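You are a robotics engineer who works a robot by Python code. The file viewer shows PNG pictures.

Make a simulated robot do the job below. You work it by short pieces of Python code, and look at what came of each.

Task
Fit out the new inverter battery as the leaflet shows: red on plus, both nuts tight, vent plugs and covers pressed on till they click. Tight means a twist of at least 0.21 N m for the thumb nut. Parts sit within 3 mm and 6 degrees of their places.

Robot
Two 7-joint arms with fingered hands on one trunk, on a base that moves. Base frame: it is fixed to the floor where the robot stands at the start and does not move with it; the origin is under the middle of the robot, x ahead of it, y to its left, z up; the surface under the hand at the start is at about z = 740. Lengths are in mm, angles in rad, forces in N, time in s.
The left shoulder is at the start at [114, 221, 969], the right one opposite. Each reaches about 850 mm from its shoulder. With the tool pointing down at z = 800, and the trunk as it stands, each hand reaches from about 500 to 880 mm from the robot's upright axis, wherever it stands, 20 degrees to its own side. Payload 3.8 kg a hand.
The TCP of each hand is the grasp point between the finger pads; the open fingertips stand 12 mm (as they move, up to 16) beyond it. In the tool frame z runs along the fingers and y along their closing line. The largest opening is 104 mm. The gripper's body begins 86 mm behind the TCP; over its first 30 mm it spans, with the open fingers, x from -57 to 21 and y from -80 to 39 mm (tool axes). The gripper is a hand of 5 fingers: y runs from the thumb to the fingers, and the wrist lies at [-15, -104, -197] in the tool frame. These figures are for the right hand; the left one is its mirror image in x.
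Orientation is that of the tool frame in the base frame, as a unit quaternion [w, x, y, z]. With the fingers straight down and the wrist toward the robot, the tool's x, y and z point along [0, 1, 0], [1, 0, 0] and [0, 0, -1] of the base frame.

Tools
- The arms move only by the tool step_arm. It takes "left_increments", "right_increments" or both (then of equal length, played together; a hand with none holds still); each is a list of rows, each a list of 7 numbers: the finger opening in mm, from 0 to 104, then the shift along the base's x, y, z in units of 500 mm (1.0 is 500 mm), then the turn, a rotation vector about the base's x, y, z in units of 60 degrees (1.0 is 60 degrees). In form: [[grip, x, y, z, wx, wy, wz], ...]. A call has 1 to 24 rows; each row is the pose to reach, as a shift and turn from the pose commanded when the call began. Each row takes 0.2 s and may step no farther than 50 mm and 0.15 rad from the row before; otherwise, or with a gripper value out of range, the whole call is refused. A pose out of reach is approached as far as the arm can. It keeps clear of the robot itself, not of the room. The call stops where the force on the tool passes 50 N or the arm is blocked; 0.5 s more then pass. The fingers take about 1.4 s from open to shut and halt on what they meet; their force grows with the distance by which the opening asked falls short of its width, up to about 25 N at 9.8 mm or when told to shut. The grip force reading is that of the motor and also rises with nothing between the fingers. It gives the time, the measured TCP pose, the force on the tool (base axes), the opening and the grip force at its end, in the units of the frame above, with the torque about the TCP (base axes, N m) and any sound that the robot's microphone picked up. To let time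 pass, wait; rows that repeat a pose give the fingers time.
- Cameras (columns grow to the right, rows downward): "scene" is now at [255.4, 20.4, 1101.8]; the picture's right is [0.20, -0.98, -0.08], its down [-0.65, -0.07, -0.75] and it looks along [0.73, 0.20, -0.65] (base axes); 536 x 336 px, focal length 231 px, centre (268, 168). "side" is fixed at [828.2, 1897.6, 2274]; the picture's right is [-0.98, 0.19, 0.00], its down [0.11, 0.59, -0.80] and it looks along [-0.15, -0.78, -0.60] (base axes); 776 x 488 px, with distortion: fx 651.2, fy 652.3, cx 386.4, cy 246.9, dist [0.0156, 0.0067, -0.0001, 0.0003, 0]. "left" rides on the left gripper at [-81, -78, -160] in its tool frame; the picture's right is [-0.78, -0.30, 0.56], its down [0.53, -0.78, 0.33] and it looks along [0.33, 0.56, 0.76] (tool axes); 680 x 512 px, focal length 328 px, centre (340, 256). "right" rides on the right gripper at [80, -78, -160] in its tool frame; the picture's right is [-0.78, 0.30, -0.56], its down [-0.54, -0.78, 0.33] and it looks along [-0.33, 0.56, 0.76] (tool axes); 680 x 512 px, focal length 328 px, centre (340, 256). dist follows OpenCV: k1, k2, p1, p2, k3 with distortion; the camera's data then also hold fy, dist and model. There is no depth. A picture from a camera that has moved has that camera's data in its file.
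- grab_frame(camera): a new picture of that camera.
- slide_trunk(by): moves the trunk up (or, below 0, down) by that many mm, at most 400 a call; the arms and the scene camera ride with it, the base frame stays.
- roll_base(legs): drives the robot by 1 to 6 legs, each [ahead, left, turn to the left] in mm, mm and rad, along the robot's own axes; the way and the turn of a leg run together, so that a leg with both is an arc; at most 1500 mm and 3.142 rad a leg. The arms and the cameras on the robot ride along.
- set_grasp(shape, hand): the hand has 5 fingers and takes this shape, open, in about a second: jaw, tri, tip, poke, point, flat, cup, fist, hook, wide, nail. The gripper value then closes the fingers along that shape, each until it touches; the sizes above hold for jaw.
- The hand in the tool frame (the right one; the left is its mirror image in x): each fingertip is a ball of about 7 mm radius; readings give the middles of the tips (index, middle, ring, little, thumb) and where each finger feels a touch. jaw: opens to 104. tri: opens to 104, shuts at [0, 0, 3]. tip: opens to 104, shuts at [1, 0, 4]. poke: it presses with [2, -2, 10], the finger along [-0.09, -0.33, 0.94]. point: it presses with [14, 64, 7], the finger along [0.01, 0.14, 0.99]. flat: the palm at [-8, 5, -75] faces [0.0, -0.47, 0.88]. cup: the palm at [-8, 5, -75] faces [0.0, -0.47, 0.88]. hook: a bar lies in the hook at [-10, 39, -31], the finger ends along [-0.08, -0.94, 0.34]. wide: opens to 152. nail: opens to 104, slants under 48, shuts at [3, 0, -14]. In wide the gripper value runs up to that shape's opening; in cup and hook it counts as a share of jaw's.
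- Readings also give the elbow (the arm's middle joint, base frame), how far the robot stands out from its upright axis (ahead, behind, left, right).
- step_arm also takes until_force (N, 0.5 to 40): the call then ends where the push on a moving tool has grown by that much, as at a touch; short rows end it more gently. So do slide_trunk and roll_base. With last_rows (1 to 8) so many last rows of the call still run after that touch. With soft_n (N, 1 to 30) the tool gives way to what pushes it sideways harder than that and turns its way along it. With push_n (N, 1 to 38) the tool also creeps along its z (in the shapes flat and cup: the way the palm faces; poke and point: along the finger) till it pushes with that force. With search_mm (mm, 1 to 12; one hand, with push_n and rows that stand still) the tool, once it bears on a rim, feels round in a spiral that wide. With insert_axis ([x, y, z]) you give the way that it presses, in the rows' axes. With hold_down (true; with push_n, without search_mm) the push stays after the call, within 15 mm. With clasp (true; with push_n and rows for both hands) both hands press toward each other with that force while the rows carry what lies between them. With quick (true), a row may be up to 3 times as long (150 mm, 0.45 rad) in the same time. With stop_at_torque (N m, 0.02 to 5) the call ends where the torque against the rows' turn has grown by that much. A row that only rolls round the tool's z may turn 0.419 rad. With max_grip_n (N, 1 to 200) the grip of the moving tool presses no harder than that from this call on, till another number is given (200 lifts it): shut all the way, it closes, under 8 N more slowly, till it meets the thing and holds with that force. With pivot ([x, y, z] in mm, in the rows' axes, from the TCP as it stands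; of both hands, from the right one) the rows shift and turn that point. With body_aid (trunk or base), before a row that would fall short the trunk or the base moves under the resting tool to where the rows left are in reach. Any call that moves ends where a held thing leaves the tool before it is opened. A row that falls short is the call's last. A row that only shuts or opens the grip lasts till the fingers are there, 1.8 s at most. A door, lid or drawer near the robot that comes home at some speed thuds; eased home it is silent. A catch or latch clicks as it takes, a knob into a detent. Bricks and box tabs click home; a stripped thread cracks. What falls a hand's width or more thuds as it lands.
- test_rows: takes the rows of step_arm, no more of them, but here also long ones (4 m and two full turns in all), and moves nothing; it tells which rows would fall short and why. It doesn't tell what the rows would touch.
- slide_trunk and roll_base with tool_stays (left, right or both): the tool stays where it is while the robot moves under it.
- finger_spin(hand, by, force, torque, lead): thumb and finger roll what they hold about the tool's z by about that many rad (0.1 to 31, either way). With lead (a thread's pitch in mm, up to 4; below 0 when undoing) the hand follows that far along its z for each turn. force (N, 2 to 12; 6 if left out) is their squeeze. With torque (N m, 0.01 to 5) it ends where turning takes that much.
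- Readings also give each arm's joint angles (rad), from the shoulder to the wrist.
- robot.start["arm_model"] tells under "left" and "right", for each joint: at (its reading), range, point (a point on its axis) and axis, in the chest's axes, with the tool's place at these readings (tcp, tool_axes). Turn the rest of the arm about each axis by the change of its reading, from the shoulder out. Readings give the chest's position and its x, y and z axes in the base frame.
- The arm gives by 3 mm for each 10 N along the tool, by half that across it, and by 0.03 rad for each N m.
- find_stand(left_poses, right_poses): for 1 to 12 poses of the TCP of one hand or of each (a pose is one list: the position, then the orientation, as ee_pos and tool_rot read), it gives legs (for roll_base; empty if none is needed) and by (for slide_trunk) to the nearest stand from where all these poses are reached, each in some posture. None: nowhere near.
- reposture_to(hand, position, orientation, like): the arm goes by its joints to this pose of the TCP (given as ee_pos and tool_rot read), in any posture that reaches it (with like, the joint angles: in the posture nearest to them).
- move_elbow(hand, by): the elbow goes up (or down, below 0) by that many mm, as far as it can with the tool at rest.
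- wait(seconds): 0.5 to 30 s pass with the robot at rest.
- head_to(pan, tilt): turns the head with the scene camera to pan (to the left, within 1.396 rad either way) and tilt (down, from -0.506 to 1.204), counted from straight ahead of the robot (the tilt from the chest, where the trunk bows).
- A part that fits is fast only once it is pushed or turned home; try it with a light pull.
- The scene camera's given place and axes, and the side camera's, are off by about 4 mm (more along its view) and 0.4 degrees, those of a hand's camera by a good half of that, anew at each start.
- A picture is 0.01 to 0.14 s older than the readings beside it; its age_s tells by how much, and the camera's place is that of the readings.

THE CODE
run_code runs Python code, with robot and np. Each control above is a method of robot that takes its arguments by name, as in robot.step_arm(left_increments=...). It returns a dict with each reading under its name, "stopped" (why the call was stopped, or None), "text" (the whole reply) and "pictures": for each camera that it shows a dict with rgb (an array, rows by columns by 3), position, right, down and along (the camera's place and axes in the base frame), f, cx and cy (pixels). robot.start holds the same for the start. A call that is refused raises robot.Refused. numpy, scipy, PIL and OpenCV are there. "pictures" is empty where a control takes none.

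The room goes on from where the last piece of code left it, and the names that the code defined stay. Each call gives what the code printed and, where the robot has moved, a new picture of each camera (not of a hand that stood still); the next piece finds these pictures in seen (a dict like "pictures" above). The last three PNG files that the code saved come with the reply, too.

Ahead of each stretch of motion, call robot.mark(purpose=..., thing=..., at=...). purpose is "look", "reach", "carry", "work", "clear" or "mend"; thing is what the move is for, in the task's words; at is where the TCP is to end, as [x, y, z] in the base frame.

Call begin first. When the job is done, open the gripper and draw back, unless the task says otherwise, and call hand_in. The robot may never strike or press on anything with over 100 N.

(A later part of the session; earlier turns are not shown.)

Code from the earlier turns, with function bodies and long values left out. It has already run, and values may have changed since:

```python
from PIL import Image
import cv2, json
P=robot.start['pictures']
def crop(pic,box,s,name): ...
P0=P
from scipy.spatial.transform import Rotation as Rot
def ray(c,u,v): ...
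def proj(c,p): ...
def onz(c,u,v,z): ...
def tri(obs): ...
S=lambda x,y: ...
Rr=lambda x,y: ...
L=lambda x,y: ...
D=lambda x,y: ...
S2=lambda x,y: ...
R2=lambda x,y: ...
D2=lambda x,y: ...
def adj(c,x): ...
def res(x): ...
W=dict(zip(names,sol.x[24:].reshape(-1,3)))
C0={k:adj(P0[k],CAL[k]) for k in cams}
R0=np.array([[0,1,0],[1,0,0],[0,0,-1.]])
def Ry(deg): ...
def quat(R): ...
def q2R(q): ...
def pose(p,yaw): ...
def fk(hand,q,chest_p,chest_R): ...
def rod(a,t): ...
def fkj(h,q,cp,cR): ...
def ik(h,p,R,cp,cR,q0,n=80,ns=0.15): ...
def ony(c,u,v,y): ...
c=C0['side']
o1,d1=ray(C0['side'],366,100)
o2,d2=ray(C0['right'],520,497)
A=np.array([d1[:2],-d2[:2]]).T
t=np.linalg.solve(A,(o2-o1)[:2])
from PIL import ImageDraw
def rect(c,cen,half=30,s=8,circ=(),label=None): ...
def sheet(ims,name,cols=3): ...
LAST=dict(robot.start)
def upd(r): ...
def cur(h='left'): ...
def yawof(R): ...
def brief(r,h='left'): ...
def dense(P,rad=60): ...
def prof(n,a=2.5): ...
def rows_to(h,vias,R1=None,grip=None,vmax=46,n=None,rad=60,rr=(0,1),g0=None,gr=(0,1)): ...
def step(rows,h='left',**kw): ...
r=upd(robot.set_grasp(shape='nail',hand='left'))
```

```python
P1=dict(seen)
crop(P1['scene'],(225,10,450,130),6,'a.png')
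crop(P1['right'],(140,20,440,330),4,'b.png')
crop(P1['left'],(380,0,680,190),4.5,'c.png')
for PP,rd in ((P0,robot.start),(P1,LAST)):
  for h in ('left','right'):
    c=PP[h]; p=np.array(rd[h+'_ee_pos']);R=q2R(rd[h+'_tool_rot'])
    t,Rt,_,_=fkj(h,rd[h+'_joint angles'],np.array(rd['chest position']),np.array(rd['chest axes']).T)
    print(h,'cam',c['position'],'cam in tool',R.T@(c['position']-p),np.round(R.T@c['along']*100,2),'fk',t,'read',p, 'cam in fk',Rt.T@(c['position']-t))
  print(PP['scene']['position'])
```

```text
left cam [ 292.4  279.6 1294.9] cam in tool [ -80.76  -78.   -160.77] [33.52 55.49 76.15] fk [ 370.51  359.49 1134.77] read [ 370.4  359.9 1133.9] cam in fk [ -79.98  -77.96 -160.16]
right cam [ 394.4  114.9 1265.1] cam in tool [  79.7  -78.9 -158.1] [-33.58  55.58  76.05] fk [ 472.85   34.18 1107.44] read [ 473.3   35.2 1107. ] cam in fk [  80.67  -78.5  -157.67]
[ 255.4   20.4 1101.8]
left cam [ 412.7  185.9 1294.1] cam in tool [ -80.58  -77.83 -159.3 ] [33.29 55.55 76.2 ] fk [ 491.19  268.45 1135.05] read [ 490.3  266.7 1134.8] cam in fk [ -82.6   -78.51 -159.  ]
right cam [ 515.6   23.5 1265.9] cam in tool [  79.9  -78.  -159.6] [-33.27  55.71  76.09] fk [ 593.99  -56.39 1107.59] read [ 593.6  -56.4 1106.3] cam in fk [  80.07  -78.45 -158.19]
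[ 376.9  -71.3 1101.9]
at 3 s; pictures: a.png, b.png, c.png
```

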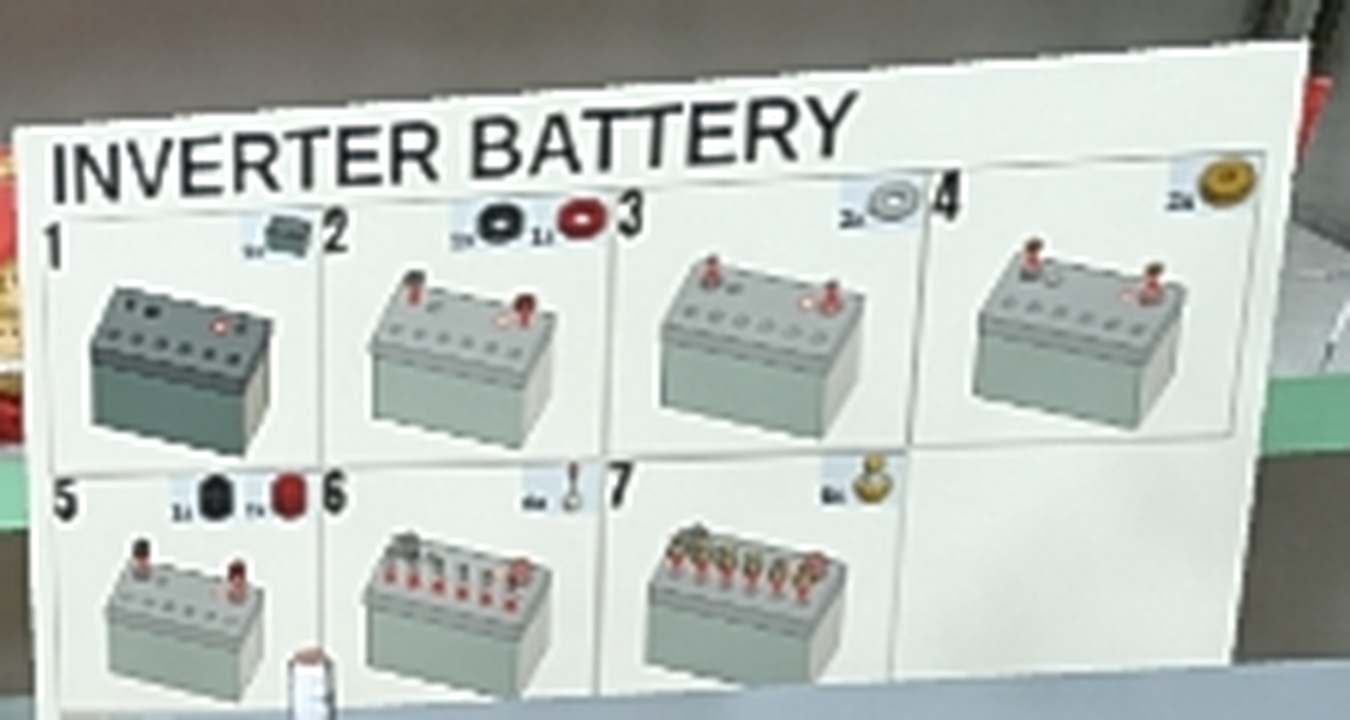

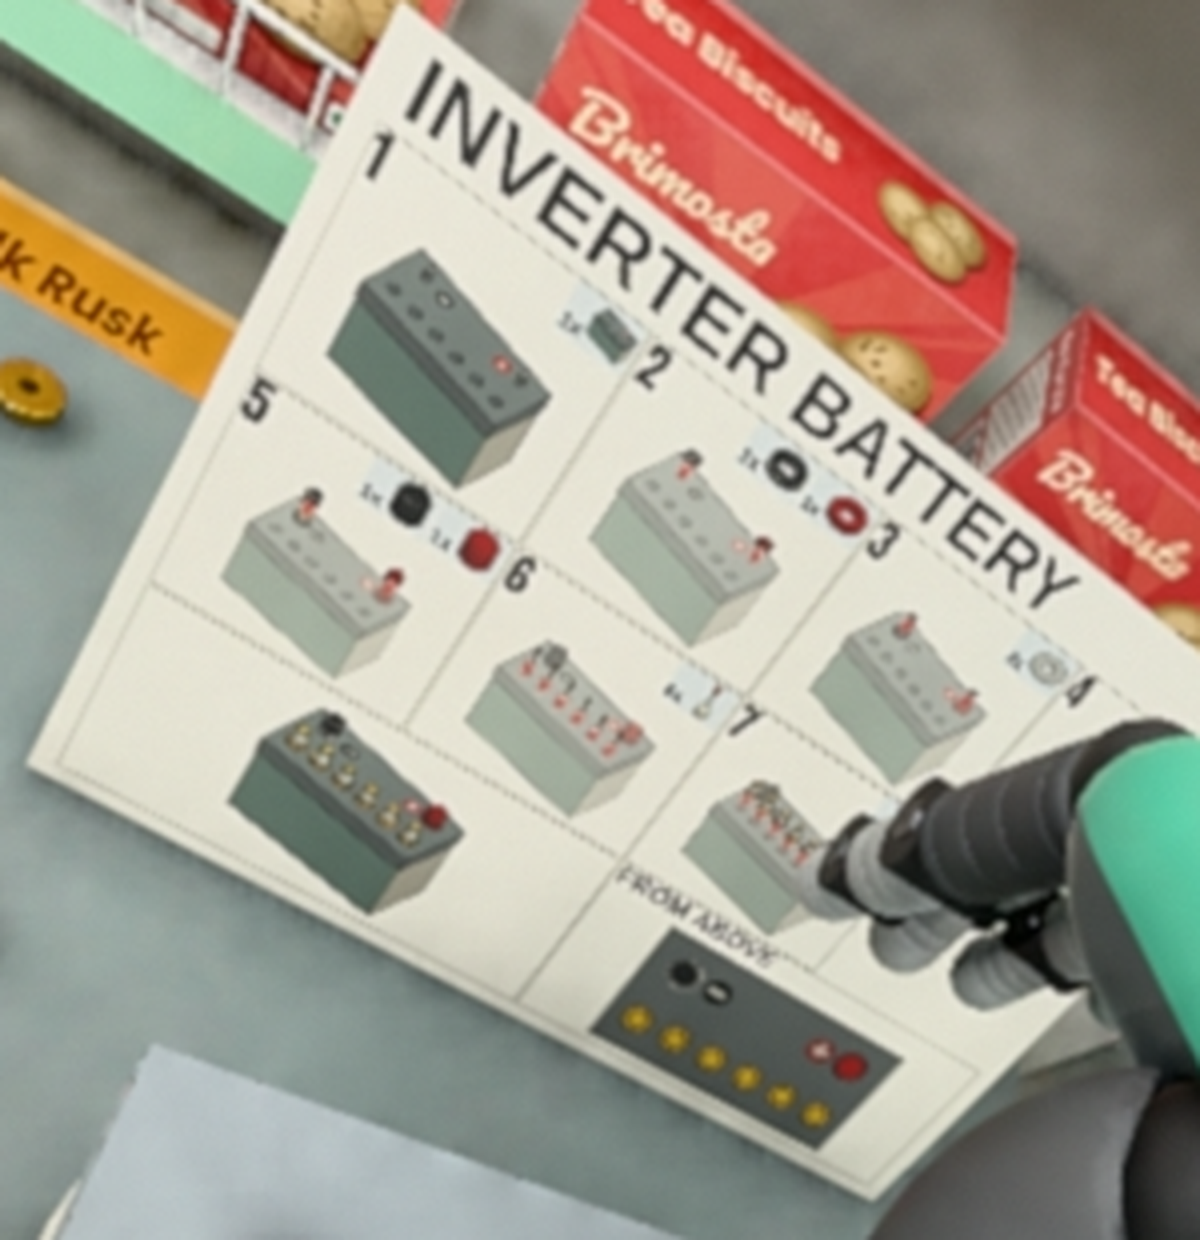

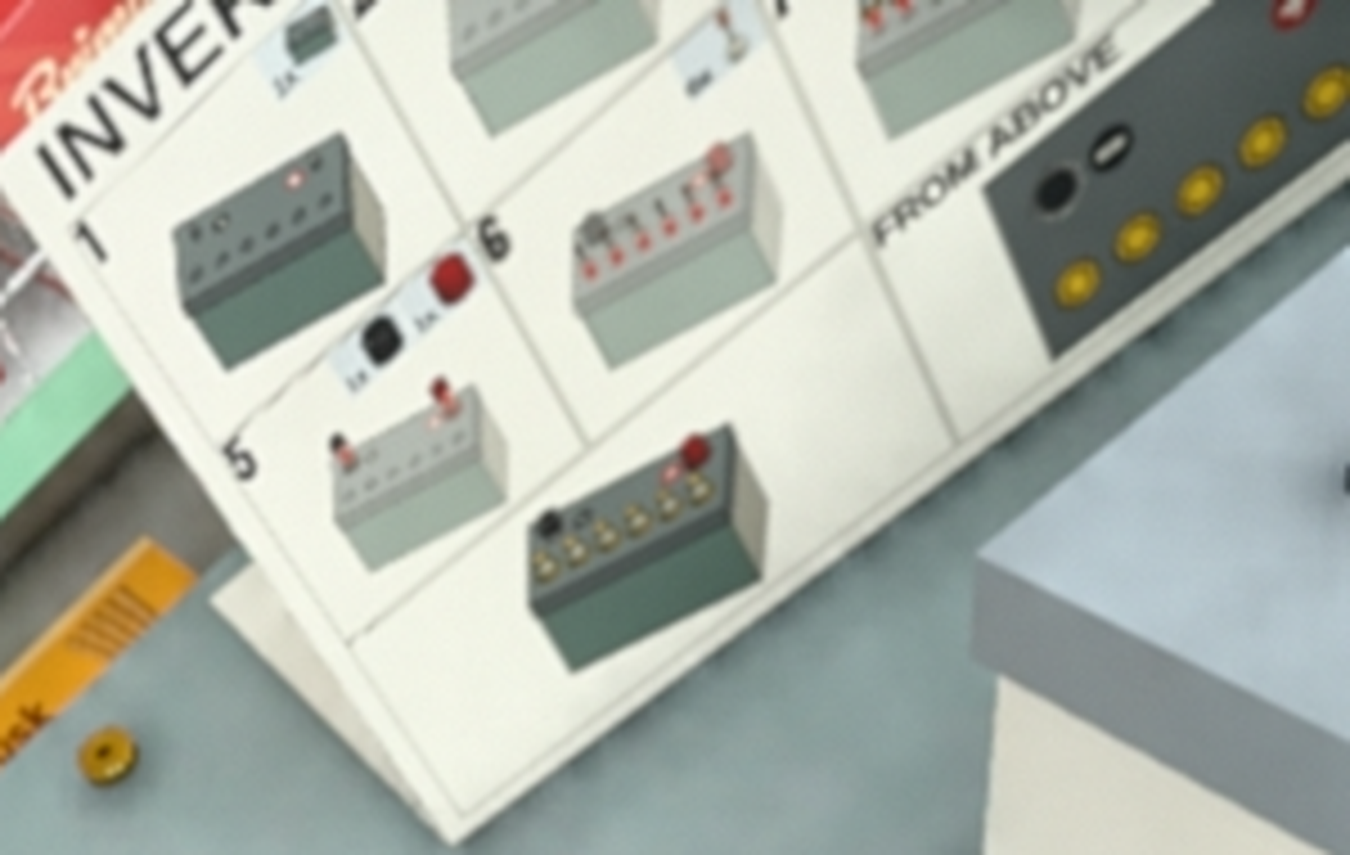

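```python
def chest(): return np.array(LAST['chest position']),np.array(LAST['chest axes']).T
cp,cR=chest()
e0=np.array([467,-470.]);ex=np.array([0.987,0.156]);ey=np.array([0.156,-0.987])
def dcab(p):
    a=(p[:2]-e0)@ex;b=(p[:2]-e0)@ey
    return np.hypot(max(-a,0),max(-b,0)) if (a<0 or b<0) else -min(a,b)
def body(h,q):
    t,R,Ps,_=fkj(h,q,cp,cR); sx=1 if h=='right' else -1
    pts_=[Ps[3],Ps[3]*.5+Ps[5]*.5,Ps[5],t+R@[80*sx,-78,-160],t+R@[-20*sx,20,-90],t+R@[-20*sx,60,0],t+R@[0,-60,0]]
    return np.array(pts_),t,R
qr=np.array(LAST['right_joint angles'])
def chk(qa,qb):
    for s in np.linspace(0,1,7):
        B,t,R=body('right',qa+(qb-qa)*s)
        print(round(s,2),'cab',[round(dcab(p)) for p in B],'elb',B[0].round(),'wr',B[2].round(),'tcp',t.round(),'z',R[:,2])
for p,y,pit in [([380,-400,1180],35,20),([360,-420,1150],35,10),([400,-380,1250],25,35)]:
    R=Rot.from_euler('z',y,degrees=True).as_matrix()@Rot.from_euler('y',-pit,degrees=True).as_matrix()@R0
    q,e,J=ik('right',np.array(p,float),R,cp,cR,[2.9,1.2,-1.5,1.9,-1.9,1.8,-0.5],ns=0.0)
    print(p,q,e); chk(qr,q)
```

```text
[380, -400, 1180] [ 2.95  1.51 -1.02  1.9  -0.86  1.89 -2.82] 2.868512524509865e-13
0.0 cab [117, 253, 390, 479, 366, 359, 398] elb [ 481. -350. 1129.] wr [ 490.  -72. 1305.] tcp [ 594.  -56. 1108.] z [-0. -0. -1.]
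0.17 cab [60, 185, 311, 404, 297, 295, 324] elb [ 455. -411. 1139.] wr [ 481. -153. 1342.] tcp [ 583. -128. 1145.] z [-0.    0.01 -1.  ]
0.33 cab [47, 122, 234, 330, 233, 236, 255] elb [ 420. -468. 1138.] wr [ 455. -235. 1368.] tcp [ 558. -197. 1174.] z [ 0.01  0.03 -1.  ]
0.5 cab [95, 89, 164, 261, 176, 185, 192] elb [ 378. -518. 1125.] wr [ 415. -314. 1381.] tcp [ 521. -260. 1192.] z [ 0.05  0.06 -1.  ]
0.67 cab [146, 118, 131, 213, 128, 143, 139] elb [ 333. -558. 1099.] wr [ 365. -388. 1379.] tcp [ 477. -317. 1199.] z [ 0.11  0.1  -0.99]
0.83 cab [194, 174, 158, 209, 90, 111, 119] elb [ 289. -587. 1062.] wr [ 310. -453. 1362.] tcp [ 429. -364. 1195.] z [ 0.19  0.14 -0.97]
1.0 cab [237, 227, 217, 246, 97, 91, 138] elb [ 248. -603. 1014.] wr [ 253. -507. 1330.] tcp [ 380. -400. 1180.] z [ 0.28  0.2  -0.94]
[360, -420, 1150] [ 2.95  1.53 -1.04  1.91 -0.8   1.99 -2.82] 24.63462748480993
0.0 cab [117, 253, 390, 479, 366, 359, 398] elb [ 481. -350. 1129.] wr [ 490.  -72. 1305.] tcp [ 594.  -56. 1108.] z [-0. -0. -1.]
0.17 cab [59, 185, 310, 402, 295, 291, 321] elb [ 455. -412. 1139.] wr [ 482. -154. 1341.] tcp [ 581. -132. 1142.] z [-0.02 -0.   -1.  ]
0.33 cab [47, 121, 232, 328, 229, 230, 249] elb [ 420. -469. 1138.] wr [ 456. -236. 1367.] tcp [ 553. -204. 1169.] z [-0.02  0.01 -1.  ]
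0.5 cab [96, 87, 162, 258, 170, 177, 184] elb [ 377. -519. 1124.] wr [ 417. -316. 1380.] tcp [ 514. -269. 1184.] z [ 0.    0.03 -1.  ]
0.67 cab [148, 117, 127, 209, 121, 135, 133] elb [ 332. -559. 1097.] wr [ 368. -390. 1378.] tcp [ 468. -327. 1188.] z [ 0.04  0.06 -1.  ]
0.83 cab [196, 173, 155, 206, 85, 103, 123] elb [ 287. -588. 1059.] wr [ 313. -456. 1359.] tcp [ 417. -374. 1179.] z [ 0.1   0.1  -0.99]
1.0 cab [239, 227, 214, 245, 99, 88, 150] elb [ 246. -603. 1010.] wr [ 257. -511. 1326.] tcp [ 366. -410. 1159.] z [ 0.18  0.15 -0.97]
[400, -380, 1250] [ 2.95  1.38 -0.91  1.87 -1.11  1.78 -2.66] 2.0062632219704268e-13
0.0 cab [117, 253, 390, 479, 366, 359, 398] elb [ 481. -350. 1129.] wr [ 490.  -72. 1305.] tcp [ 594.  -56. 1108.] z [-0. -0. -1.]
0.17 cab [66, 191, 317, 411, 305, 305, 335] elb [ 457. -405. 1141.] wr [ 474. -148. 1345.] tcp [ 586. -117. 1153.] z [ 0.04  0.04 -1.  ]
0.33 cab [44, 134, 247, 344, 248, 253, 275] elb [ 425. -457. 1143.] wr [ 443. -224. 1374.] tcp [ 565. -177. 1193.] z [ 0.11  0.09 -0.99]
0.5 cab [85, 102, 186, 281, 194, 205, 218] elb [ 386. -504. 1135.] wr [ 399. -297. 1391.] tcp [ 533. -235. 1223.] z [ 0.19  0.13 -0.97]
0.67 cab [132, 123, 160, 238, 146, 162, 167] elb [ 345. -543. 1116.] wr [ 345. -366. 1393.] tcp [ 493. -289. 1243.] z [ 0.29  0.18 -0.94]
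0.83 cab [177, 174, 186, 232, 105, 125, 133] elb [ 304. -574. 1086.] wr [ 286. -426. 1380.] tcp [ 448. -338. 1252.] z [ 0.4   0.21 -0.89]
1.0 cab [219, 229, 241, 260, 107, 94, 131] elb [ 265. -595. 1046.] wr [ 226. -478. 1352.] tcp [ 400. -380. 1250.] z [ 0.52  0.24 -0.82]
at 3 s; pictures: none, as the robot has not moved
```

```python
qA=np.array([2.93,0.40,-1.0,1.65,-1.5,1.92,-2.1]); qB=np.array([2.92,1.42,-0.98,1.9,-0.98,1.9,-2.7])
chk(qr,qA);print();chk(qA,qB)
rows=rows_to('left',[[610,400,980],[656,445,835]],Ry(35),grip=50,g0=98)
print(len(rows),robot.test_rows(left_increments=rows)['text'])
```

```text
0.0 cab [117, 253, 390, 479, 366, 359, 398] elb [ 481. -350. 1129.] wr [ 490.  -72. 1305.] tcp [ 594.  -56. 1108.] z [-0. -0. -1.]
0.17 cab [110, 246, 381, 473, 363, 359, 391] elb [ 467. -359. 1146.] wr [ 462.  -85. 1329.] tcp [ 577.  -63. 1138.] z [ 0.06  0.01 -1.  ]
0.33 cab [103, 238, 373, 466, 361, 359, 385] elb [ 451. -368. 1162.] wr [ 432.  -98. 1350.] tcp [ 558.  -69. 1167.] z [ 0.12  0.01 -0.99]
0.5 cab [99, 232, 365, 460, 360, 359, 378] elb [ 435. -377. 1177.] wr [ 399. -111. 1367.] tcp [ 535.  -76. 1194.] z [ 0.19  0.02 -0.98]
0.67 cab [98, 228, 361, 454, 358, 359, 373] elb [ 417. -386. 1190.] wr [ 365. -124. 1382.] tcp [ 511.  -82. 1218.] z [ 0.26  0.03 -0.97]
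0.83 cab [102, 229, 361, 451, 357, 360, 367] elb [ 398. -394. 1201.] wr [ 329. -137. 1394.] tcp [ 484.  -89. 1240.] z [ 0.32  0.03 -0.95]
1.0 cab [111, 234, 365, 451, 357, 361, 361] elb [ 378. -403. 1210.] wr [ 292. -150. 1402.] tcp [ 456.  -96. 1259.] z [ 0.39  0.04 -0.92]

0.0 cab [111, 234, 365, 451, 357, 361, 361] elb [ 378. -403. 1210.] wr [ 292. -150. 1402.] tcp [ 456.  -96. 1259.] z [ 0.39  0.04 -0.92]
0.17 cab [101, 194, 309, 394, 299, 305, 303] elb [ 368. -449. 1194.] wr [ 297. -211. 1410.] tcp [ 457. -154. 1264.] z [ 0.37  0.05 -0.93]
0.33 cab [115, 167, 260, 341, 243, 252, 249] elb [ 353. -491. 1171.] wr [ 298. -272. 1411.] tcp [ 453. -209. 1262.] z [ 0.35  0.06 -0.94]
0.5 cab [139, 158, 222, 296, 191, 203, 201] elb [ 335. -528. 1143.] wr [ 294. -331. 1404.] tcp [ 444. -262. 1253.] z [ 0.33  0.08 -0.94]
0.67 cab [166, 168, 200, 262, 145, 159, 162] elb [ 313. -559. 1111.] wr [ 285. -386. 1390.] tcp [ 432. -310. 1239.] z [ 0.32  0.11 -0.94]
0.83 cab [193, 190, 197, 243, 109, 121, 138] elb [ 289. -582. 1074.] wr [ 272. -436. 1369.] tcp [ 416. -352. 1219.] z [ 0.31  0.14 -0.94]
1.0 cab [222, 216, 211, 239, 92, 90, 132] elb [ 262. -598. 1035.] wr [ 256. -481. 1343.] tcp [ 397. -388. 1196.] z [ 0.31  0.17 -0.93]
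11 every row is in reach
left fingertips at the last pose, as now bent (base frame): [[704.0, 480.0, 833.0], [648.0, 451.0, 882.0], [636.0, 463.0, 891.0], [629.0, 471.0, 897.0], [607.0, 412.0, 833.0]]
at 5 s; pictures: scene, side
```

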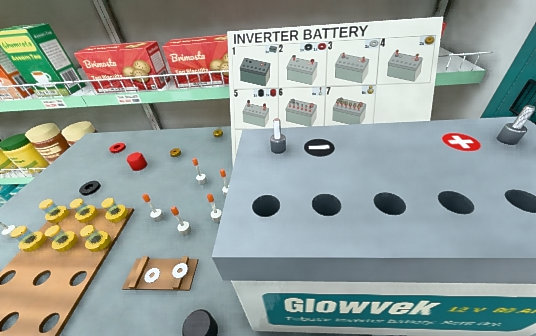

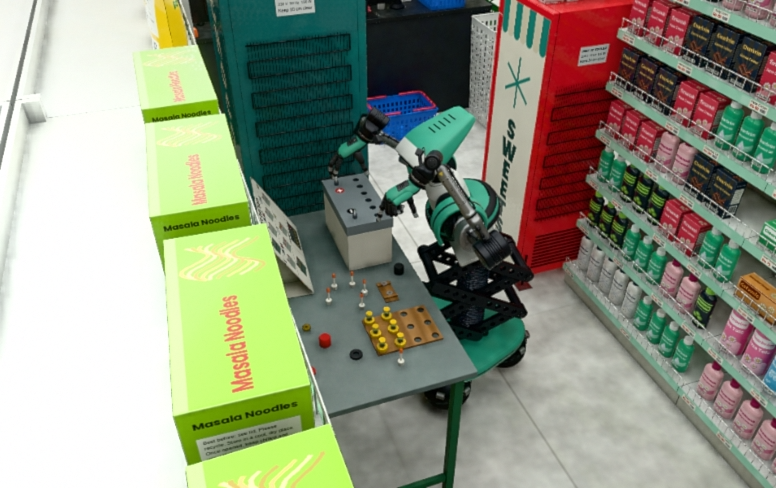

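```python
qB=np.array([2.92,1.5,-1.0,2.03,-0.9,1.9,-2.75])
B,tB,RB=body('right',qB);print(tB,[round(dcab(p)) for p in B])
_,tA,RA=body('right',qA)
robot.mark(purpose='clear',thing='battery top (idle right hand)',at=list(map(float,tB)))
r=upd(robot.reposture_to(hand='right',position=list(map(float,tA)),orientation=list(map(float,quat(RA))),like=list(map(float,qA))));brief(r,'right');print(r['right_joint angles'],r['right_elbow'])
if r['stopped'] is None and np.abs(np.array(r['right_joint angles'])-qA).max()<0.2:
    r=upd(robot.reposture_to(hand='right',position=list(map(float,tB)),orientation=list(map(float,quat(RB))),like=list(map(float,qB))));brief(r,'right');print(r['right_joint angles'],r['right_elbow'])
    robot.mark(purpose='reach',thing='black ring',at=[656,445,745])
    r=step(rows_to('left',[[610,400,980],[656,445,825]],Ry(35),grip=50,g0=98)); print(r['text'])
```

```text
[ 384.7  -381.33 1155.71] [235, 223, 214, 253, 109, 105, 143]
t=6.8 stop=None p=[ 456.3  -96.  1259.2] yaw=19.6 tilt=[  2.56 -22.99] F=[-0.8, 0.7, -0.2] T=[-0.02, 0.01, -0.05] open=103.5 gf=0.1
[2.923, 0.393, -0.99, 1.644, -1.506, 1.929, -2.103] [381.6, -400.9, 1210.9]
Traceback (most recent call last):
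  File "code14", line 8, in <module>
    r=upd(robot.reposture_to(hand='right',position=list(map(float,tB)),orientation=list(map(float,quat(RB))),like=list(map(float,qB))));brief(r,'right');print(r['right_joint angles'],r['right_elbow'])
          ~~~~~~~~~~~~~~~~~~^^^^^^^^^^^^^^^^^^^^^^^^^^^^^^^^^^^^^^^^^^^^^^^^^^^^^^^^^^^^^^^^^^^^^^^^^^^^^^^^^^^^^^^^^^^^^^^^^^^^^^^^^^
Refused: it found no way there; nothing moved
at 7 s; pictures: scene, right, side
```

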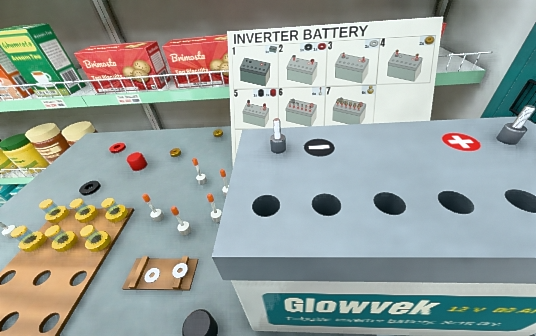

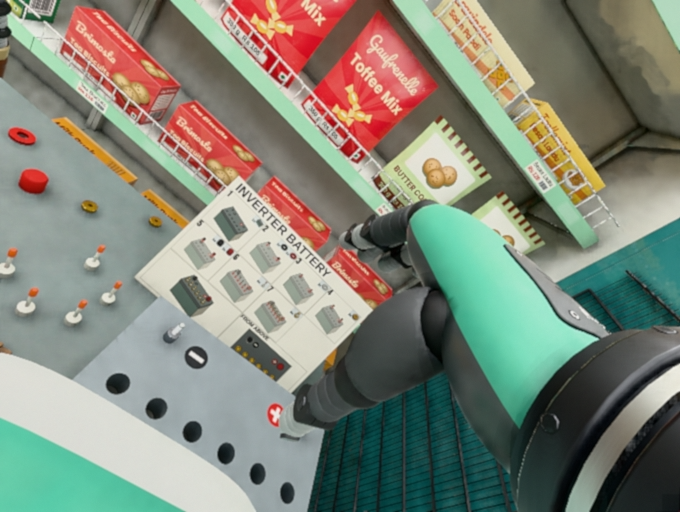

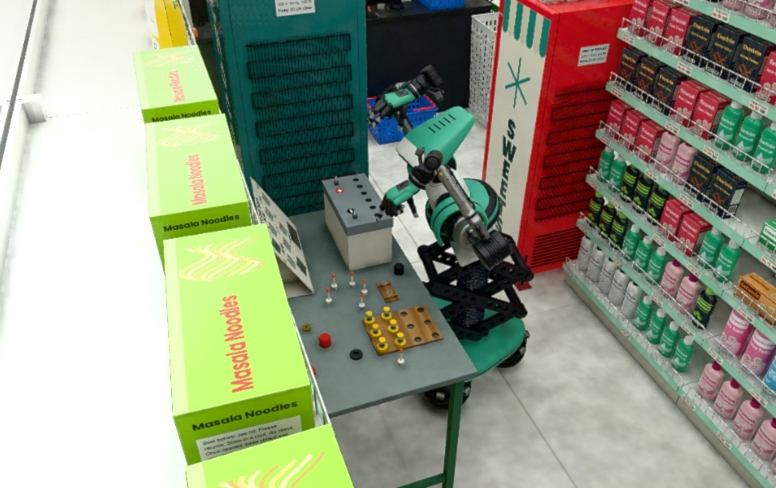

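```python
qr=np.array(LAST['right_joint angles'])
cands=[]
for p,y,pit in [([340,-430,1230],20,20),([320,-430,1200],15,10),([340,-400,1260],20,25),([300,-450,1150],0,0)]:
    R=Rot.from_euler('z',y,degrees=True).as_matrix()@Rot.from_euler('y',-pit,degrees=True).as_matrix()@R0
    q,e,J=ik('right',np.array(p,float),R,cp,cR,[2.85,1.3,-1.2,1.8,-1.3,1.8,-2.3],ns=0.02)
    print(p,q,round(e,1),J[3].round(),[round(dcab(x)) for x in body('right',q)[0]])
    rows=rows_to('right',[p],R,grip=104)
    print('   ',robot.test_rows(right_increments=rows)['text'][:400])
    cands.append((p,R,q))
```

```text
[340, -430, 1230] [ 2.95  1.27 -0.84  1.7  -1.08  1.99 -2.6 ] 78.6 [ 279. -585. 1071.] [204, 228, 252, 264, 110, 82, 152]
    right hand would fall short: row 6, 7, 8, 9, 10 (row 6: joint 1, 6 at its end (1 is at the shoulder); short by 23.0 mm and 0.0 rad; another posture of the arm reaches the last pose; with body_aid the robot looks for a place from which the rows are in reach)
right fingertips at the last pose, as now bent (base frame): [[390.0, -405.0, 1247.0], [396.0, -421.0, 1247.0], [401.0, -437.0, 1250.0], [398.
[320, -430, 1200] [ 2.95  1.25 -0.88  1.72 -0.99  1.99 -2.45] 132.7 [ 282. -583. 1074.] [200, 217, 235, 257, 111, 104, 168]
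    right hand would fall short: row 5, 6, 7, 8, 9, 10, 11 (row 5: joint 1, 6 at its end (1 is at the shoulder); short by 28.0 mm and 0.017 rad; another posture of the arm reaches the last pose; with body_aid the robot looks for a place from which the rows are in reach)
right fingertips at the last pose, as now bent (base frame): [[374.0, -409.0, 1207.0], [379.0, -425.0, 1206.0], [383.0, -442.0, 1210.
[340, -400, 1260] [ 2.95  1.17 -0.79  1.68 -1.13  1.99 -2.53] 64.0 [ 292. -573. 1094.] [189, 220, 254, 276, 123, 105, 162]
    right hand would fall short: row 6, 7, 8, 9, 10 (row 6: joint 1, 6 at its end (1 is at the shoulder); short by 22.0 mm and 0.0 rad; another posture of the arm reaches the last pose; with body_aid the robot looks for a place from which the rows are in reach)
right fingertips at the last pose, as now bent (base frame): [[388.0, -376.0, 1282.0], [395.0, -391.0, 1281.0], [399.0, -408.0, 1285.0], [395.
[300, -450, 1150] [ 2.95  1.3  -0.9   1.8  -0.91  1.99 -2.18] 210.1 [ 276. -588. 1064.] [207, 220, 234, 249, 113, 113, 192]
    right hand would fall short: row 4, 5, 6, 7, 8, 9, 10, 11 (row 4: joint 1, 6 at its end (1 is at the shoulder); short by 35.0 mm and 0.052 rad; another posture of the arm reaches the last pose; with body_aid the robot looks for a place from which the rows are in reach)
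right fingertips at the last pose, as now bent (base frame): [[357.0, -444.0, 1147.0], [358.0, -461.0, 1146.0], [358.0, -478.0, 11
at 10 s; pictures: scene, side
```

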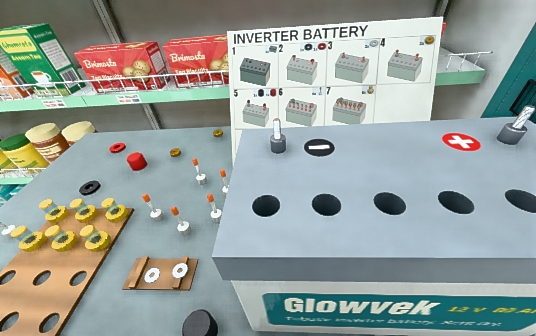

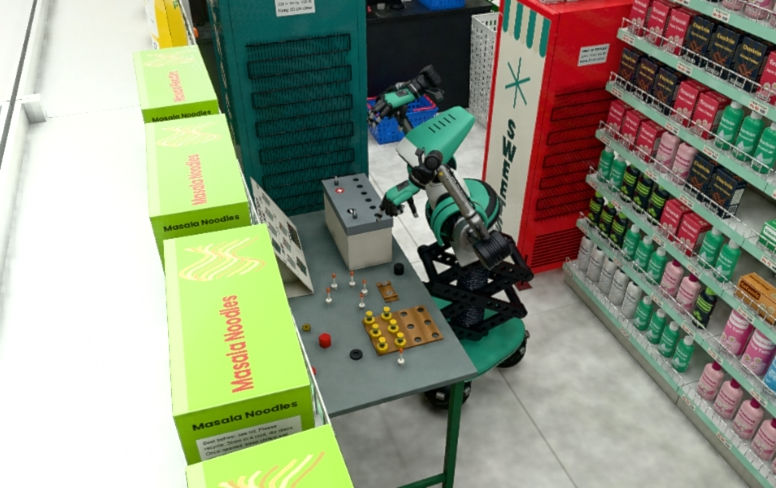

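```python
rng=np.random.default_rng(0);good=[]
for i in range(3000):
    q=np.array([rng.uniform(2.75,2.92),rng.uniform(1.15,1.7),rng.uniform(-1.1,-0.3),rng.uniform(1.5,2.0),rng.uniform(-1.6,-0.7),rng.uniform(1.5,1.9),rng.uniform(-2.7,-1.9)])
    B,t,R=body('right',q)
    if min(dcab(p) for p in B)<150 or B[:,1].max()>-290 or B[:,0].max()>390: continue
    if min(min(dcab(p) for p in body('right',qr+(q-qr)*s)[0]) for s in (.1,.2,.3,.4,.6,.8))<100: continue
    good.append((np.linalg.norm(q-qr)+t[2]/400,q,t,R))
good.sort(key=lambda g:g[0]);print(len(good))
ok=False
for g in good[:6]:
    print(g[1],g[2],g[3][:,2])
    try:
        robot.mark(purpose='clear',thing='battery top (idle right hand)',at=list(map(float,g[2])))
        r=upd(robot.reposture_to(hand='right',position=list(map(float,g[2])),orientation=list(map(float,quat(g[3]))),like=list(map(float,g[1]))));brief(r,'right');print(r['right_joint angles'],r['right_elbow']);ok=True;break
    except robot.Refused as e: print('refused',e)
if ok:
    robot.mark(purpose='reach',thing='black ring',at=[656,445,745])
    r=step(rows_to('left',[[610,400,980],[656,445,825]],Ry(35),grip=50,g0=98)); print(r['text'])
```

```text
272
[ 2.89  1.18 -0.51  1.83 -1.15  1.86 -2.09] [ 309.03 -332.75 1301.17] [ 0.52  0.56 -0.65]
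refused it found no way there; nothing moved
[ 2.91  1.25 -0.71  1.95 -0.91  1.88 -2.57] [ 330.25 -321.25 1220.35] [ 0.45  0.18 -0.87]
refused it found no way there; nothing moved
[ 2.9   1.26 -0.53  1.98 -1.09  1.85 -2.15] [ 306.71 -324.58 1261.62] [ 0.58  0.43 -0.69]
refused it found no way there; nothing moved
[ 2.91  1.22 -0.6   1.87 -1.08  1.71 -2.25] [ 314.81 -313.3  1302.38] [ 0.53  0.54 -0.65]
refused it found no way there; nothing moved
[ 2.92  1.15 -0.59  1.8  -1.31  1.7  -1.99] [ 331.23 -323.39 1360.21] [ 0.58  0.67 -0.47]
refused it found no way there; nothing moved
[ 2.92  1.29 -0.75  1.77 -0.87  1.78 -2.17] [ 322.39 -330.   1278.59] [ 0.25  0.61 -0.75]
refused it found no way there; nothing moved
at 11 s; pictures: scene, side
```

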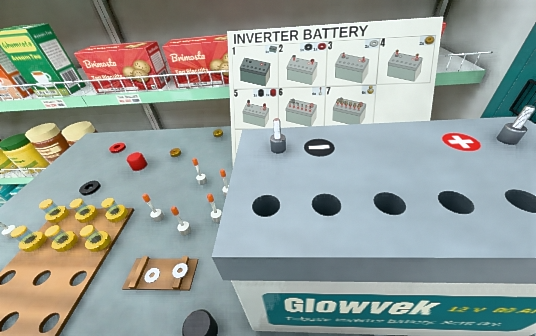

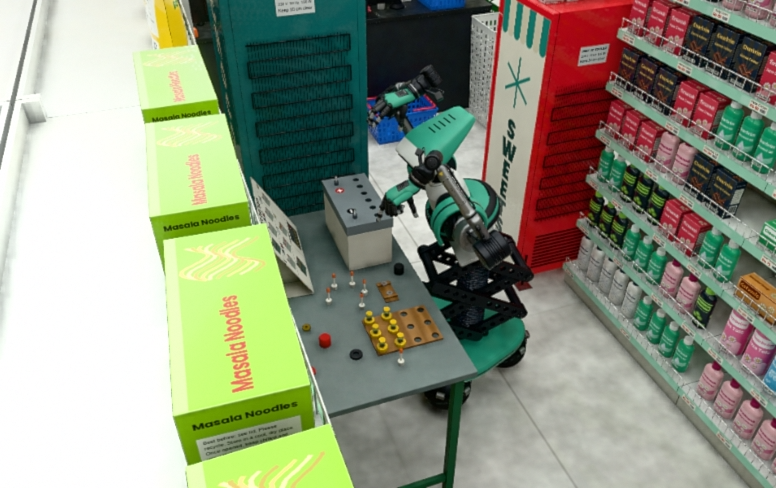

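```python
good=[]
for i in range(6000):
    q=np.array([rng.uniform(2.88,2.94),rng.uniform(0.3,0.5),rng.uniform(-1.2,0.6),rng.uniform(0.7,1.6),rng.uniform(-2.2,-0.7),rng.uniform(1.3,1.9),rng.uniform(-2.7,-1.5)])
    B,t,R=body('right',q)
    if min(dcab(p) for p in B)<105 or B[:,1].max()>-230 or B[1:,0].max()>480 or B[2:,2].min()<1370: continue
    good.append((np.linalg.norm(q-qr),q,t,R,B))
good.sort(key=lambda g:g[0]);print(len(good))
for g in good[:6]:
    print(g[1],g[2],g[3][:,2],'wr',g[4][2].round(),'cam',g[4][3].round(),[round(dcab(p)) for p in g[4]])
print(LAST['right_joint angles'],LAST['stands out'])
crop(seen['side'],(330,40,520,220),5,'a.png')
```

```text
1302
[ 2.93  0.5  -0.54  1.33 -1.96  1.74 -2.5 ] [ 430.03 -237.7  1484.3 ] [ 0.74  0.44 -0.51] wr [ 237. -349. 1494.] cam [ 237. -245. 1510.] [109, 184, 260, 321, 197, 218, 235]
[ 2.94  0.44 -0.32  1.26 -1.88  1.88 -1.91] [ 362.23 -237.88 1495.31] [ 0.41  0.82 -0.39] wr [ 206. -398. 1499.] cam [ 198. -317. 1566.] [114, 192, 271, 309, 186, 220, 283]
[ 2.91  0.5  -0.38  1.04 -1.7   1.66 -2.17] [ 410.41 -260.27 1523.26] [ 0.28  0.88 -0.38] wr [ 285. -446. 1519.] cam [ 259. -367. 1584.] [105, 144, 183, 232, 134, 200, 231]
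[ 2.93  0.5  -0.3   1.17 -1.83  1.83 -2.36] [ 380.25 -278.15 1496.19] [ 0.49  0.73 -0.48] wr [ 228. -442. 1504.] cam [ 205. -348. 1546.] [111, 176, 241, 289, 156, 187, 224]
[ 2.93  0.5  -0.49  0.96 -1.5   1.68 -2.45] [ 416.42 -241.36 1496.17] [ 0.24  0.79 -0.57] wr [ 311. -436. 1529.] cam [ 270. -348. 1569.] [110, 135, 159, 232, 159, 232, 229]
[ 2.91  0.46 -0.18  1.19 -1.52  1.72 -1.88] [ 281.83 -242.58 1505.1 ] [-0.02  0.94 -0.34] wr [ 218. -457. 1497.] cam [ 173. -392. 1567.] [107, 177, 249, 304, 211, 269, 313]
[2.923, 0.393, -0.99, 1.644, -1.506, 1.929, -2.103] [438.0, 385.0, 567.0, 385.0]
at 11 s; pictures: a.png
```

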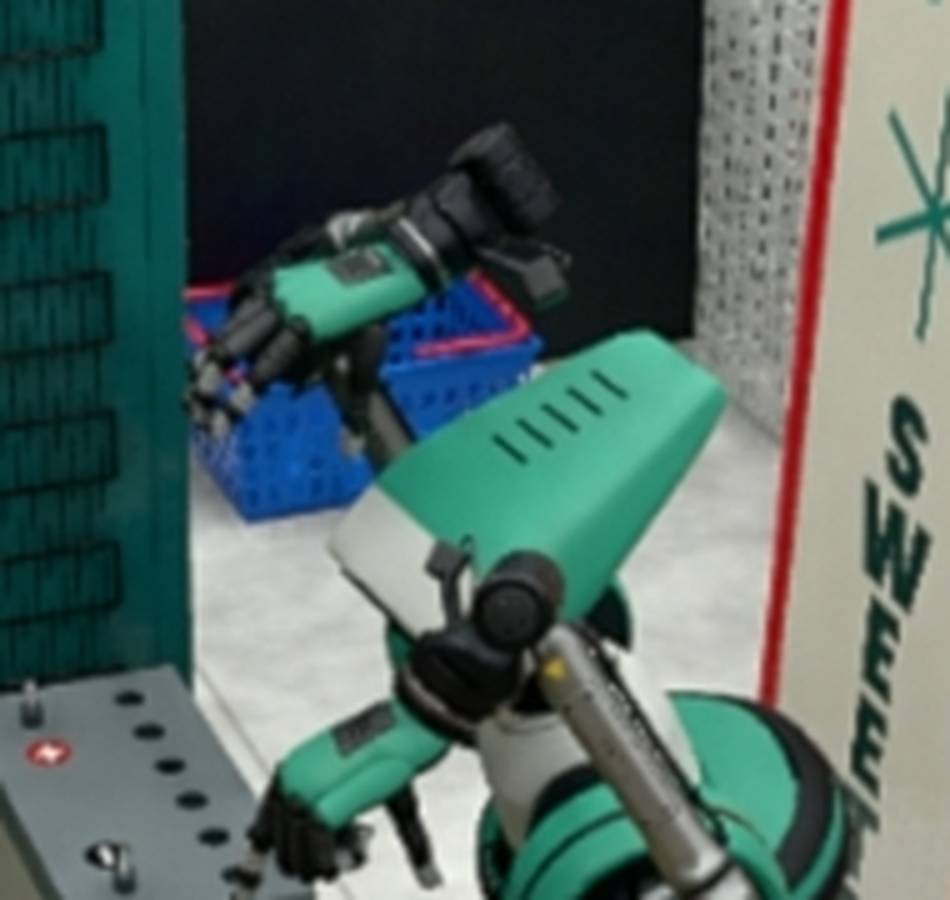

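```python
ok=False
for q in ([2.93,0.40,-0.55,1.15,-1.55,1.88,-2.4],[2.93,0.38,-0.6,1.1,-1.5,1.85,-2.2]):
    q=np.array(q);B,t,R=body('right',q);print(t,R[:,2],B.round().tolist(),[round(dcab(p)) for p in B])
    try:
        robot.mark(purpose='clear',thing='battery top (idle right hand)',at=list(map(float,t)))
        r=upd(robot.reposture_to(hand='right',position=list(map(float,t)),orientation=list(map(float,quat(R))),like=list(map(float,q))));brief(r,'right');print(r['right_joint angles'],r['right_elbow']);ok=True;break
    except robot.Refused as e: print('refused',e)
if ok:
    robot.mark(purpose='reach',thing='black ring',at=[656,445,745])
    r=step(rows_to('left',[[610,400,980],[656,445,825]],Ry(35),grip=50,g0=98)); print(r['text'])
```

```text
[ 405.68 -177.27 1426.45] [ 0.31  0.53 -0.79] [[369.0, -412.0, 1212.0], [324.0, -374.0, 1366.0], [280.0, -337.0, 1520.0], [251.0, -236.0, 1530.0], [405.0, -231.0, 1504.0], [461.0, -167.0, 1455.0], [363.0, -202.0, 1393.0]] [114, 172, 230, 319, 246, 300, 287]
t=12.8 stop=None p=[ 407.1 -175.9 1425.4] yaw=30.5 tilt=[ 31.87 -20.22] F=[0.0, -0.2, 0.7] T=[0.04, -0.01, 0.04] open=103.5 gf=0.1
[2.937, 0.405, -0.565, 1.141, -1.536, 1.869, -2.407] [365.7, -414.2, 1210.8]
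t=15.7 stop=None p=[656.  445.7 824.6] yaw=34.6 tilt=[-0.1   0.05] F=[0.3, 0.2, 0.5] T=[0.01, 0.04, 0.0] open=52.9 gf=7.1
    {"left joints allow a turn about the tool's z of": [1.92, -0.873]}
time_s: 15.7
left_ee_pos: [656.0, 445.7, 824.6]
left_tool_rot: [0.0, 0.465, 0.885, -0.001]
left_contact_force: [0.3, 0.2, 0.5]
left_wrist_torque: [0.01, 0.04, 0.0]
left_opening: 52.9
left_grip_force: 7.1
left_shape: nail
left_fingertips: [[-1.4, 26.9, -11.0], [9.1, -3.1, -48.8], [25.1, -7.1, -56.5], [36.6, -7.8, -62.9], [-1.4, -28.3, -10.9]]
left_joint angles: [0.4, 1.232, 0.384, 1.824, 0.901, -1.527, 0.642]
left_elbow: [262.0, 410.3, 884.9]
right_ee_pos: [406.7, -175.9, 1425.3]
right_tool_rot: [0.015, 0.431, 0.843, 0.323]
right_contact_force: [-0.1, -0.8, 0.5]
right_wrist_torque: [0.0, -0.01, -0.01]
right_opening: 103.5
right_grip_force: 0.0
right_shape: jaw
right_fingertips: [[6.6, 57.7, 2.9], [-11.4, 58.9, 4.6], [-27.3, 58.5, 0.8], [-43.2, 57.1, -19.2], [0.0, -59.6, 1.9]]
right_joint angles: [2.936, 0.407, -0.565, 1.145, -1.534, 1.869, -2.405]
right_elbow: [365.7, -414.2, 1210.8]
left joints allow a turn about the tool's z of: [1.92, -0.873]
trunk travel left (down, up): [-75.0, 381.0]
robot x, y, heading: [121.4, -96.3, -0.002]
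stands out: [595.0, 385.0, 601.0, 397.0]
chest position: [199.4, -91.7, 984.1]
chest axes: [[0.9295, 0.002, -0.3689], [-0.0022, 1.0, -0.0001], [0.3689, 0.0009, 0.9295]]
head pan, tilt: [0.218, 0.346]
at 16 s; pictures: scene, right, left, side
```

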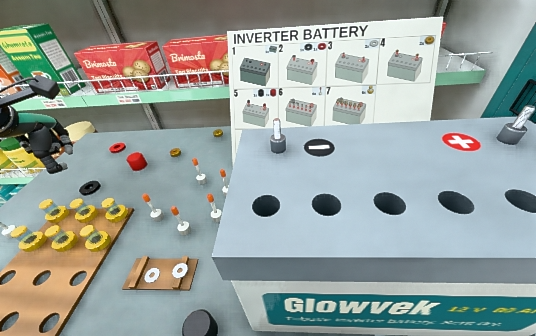

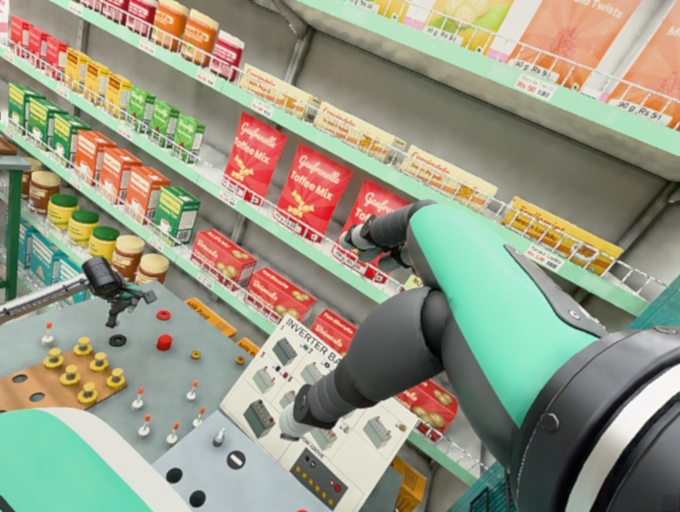

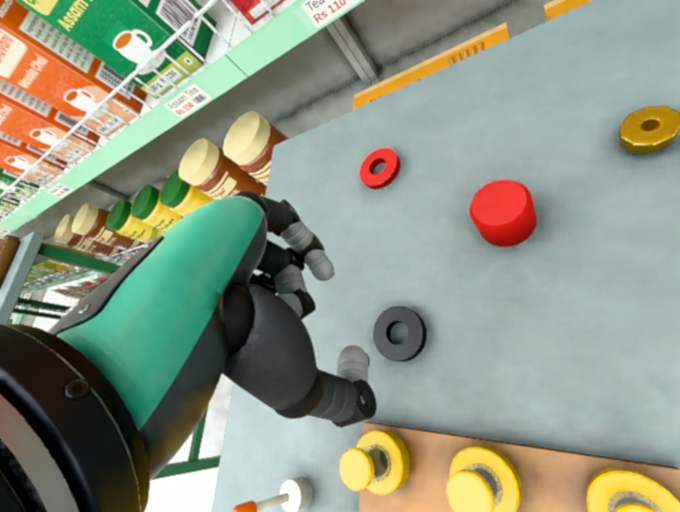

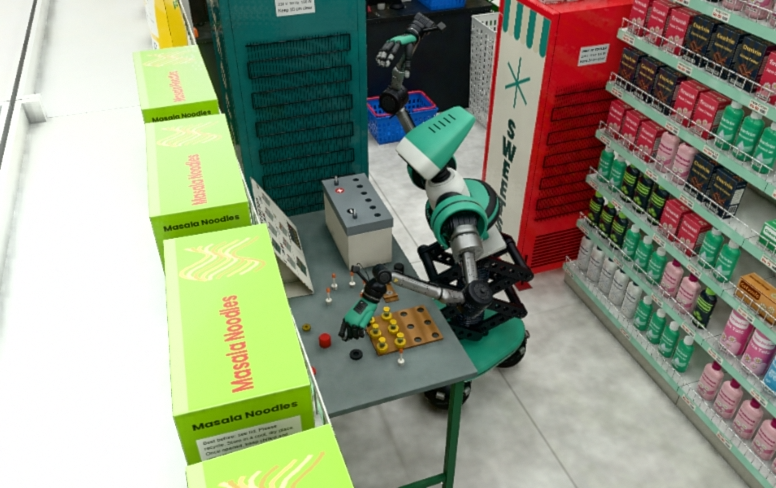

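```python
CT=np.array([-80.6,-78,-160.]); 
def nominal(c,h='left'):
    return c
P2=dict(seen); RD2=dict(LAST)
def overlay(c,box,s,pts3=(),circles=(),name=None):
    im=Image.fromarray(c['rgb']).crop(box); im=im.resize((int(im.width*s),int(im.height*s)),Image.BICUBIC); d=ImageDraw.Draw(im)
    T_=lambda uv:((uv[0]-box[0])*s,(uv[1]-box[1])*s)
    for p in pts3:
        x,y=T_(proj(c,p[:3])); d.line([x-5,y,x+5,y],fill=(255,0,255));d.line([x,y-5,x,y+5],fill=(255,0,255))
        if len(p)>3:
            rr=p[3]*c['f']/((np.array(p[:3])-c['position'])@c['along'])*s; d.ellipse([x-rr,y-rr,x+rr,y+rr],outline=(255,0,255))
    for ci in circles:
        cen,r=ci[:2]; t=np.linspace(0,2*np.pi,48); Q=np.array(cen)+r*np.stack([np.cos(t),np.sin(t),0*t],1)
        for u in proj(c,Q):
            x,y=T_(u); d.ellipse([x-1,y-1,x+1,y+1],fill=ci[2] if len(ci)>2 else (0,255,255))
    if name: im.save(name)
    return im
p,R=cur(); tips=np.array(LAST['left_fingertips'])@R.T+p
c=P2['left']
overlay(c,(260,190,460,440),5,[list(t)+[7] for t in tips]+[p],[(W['blackring'],21),(W['blackring'],9.5)],'a.png')
sheet([rect(c,W['blackring'],30,8,[21,9.5]),rect(c,W['redring'],30,8,[21,9.5]),rect(c,W['redcover'],30,8,[19]),rect(c,W['nutA'],30,8,[13,4])],'b.png',2)
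```

```text
at 16 s; pictures: a.png, b.png
```

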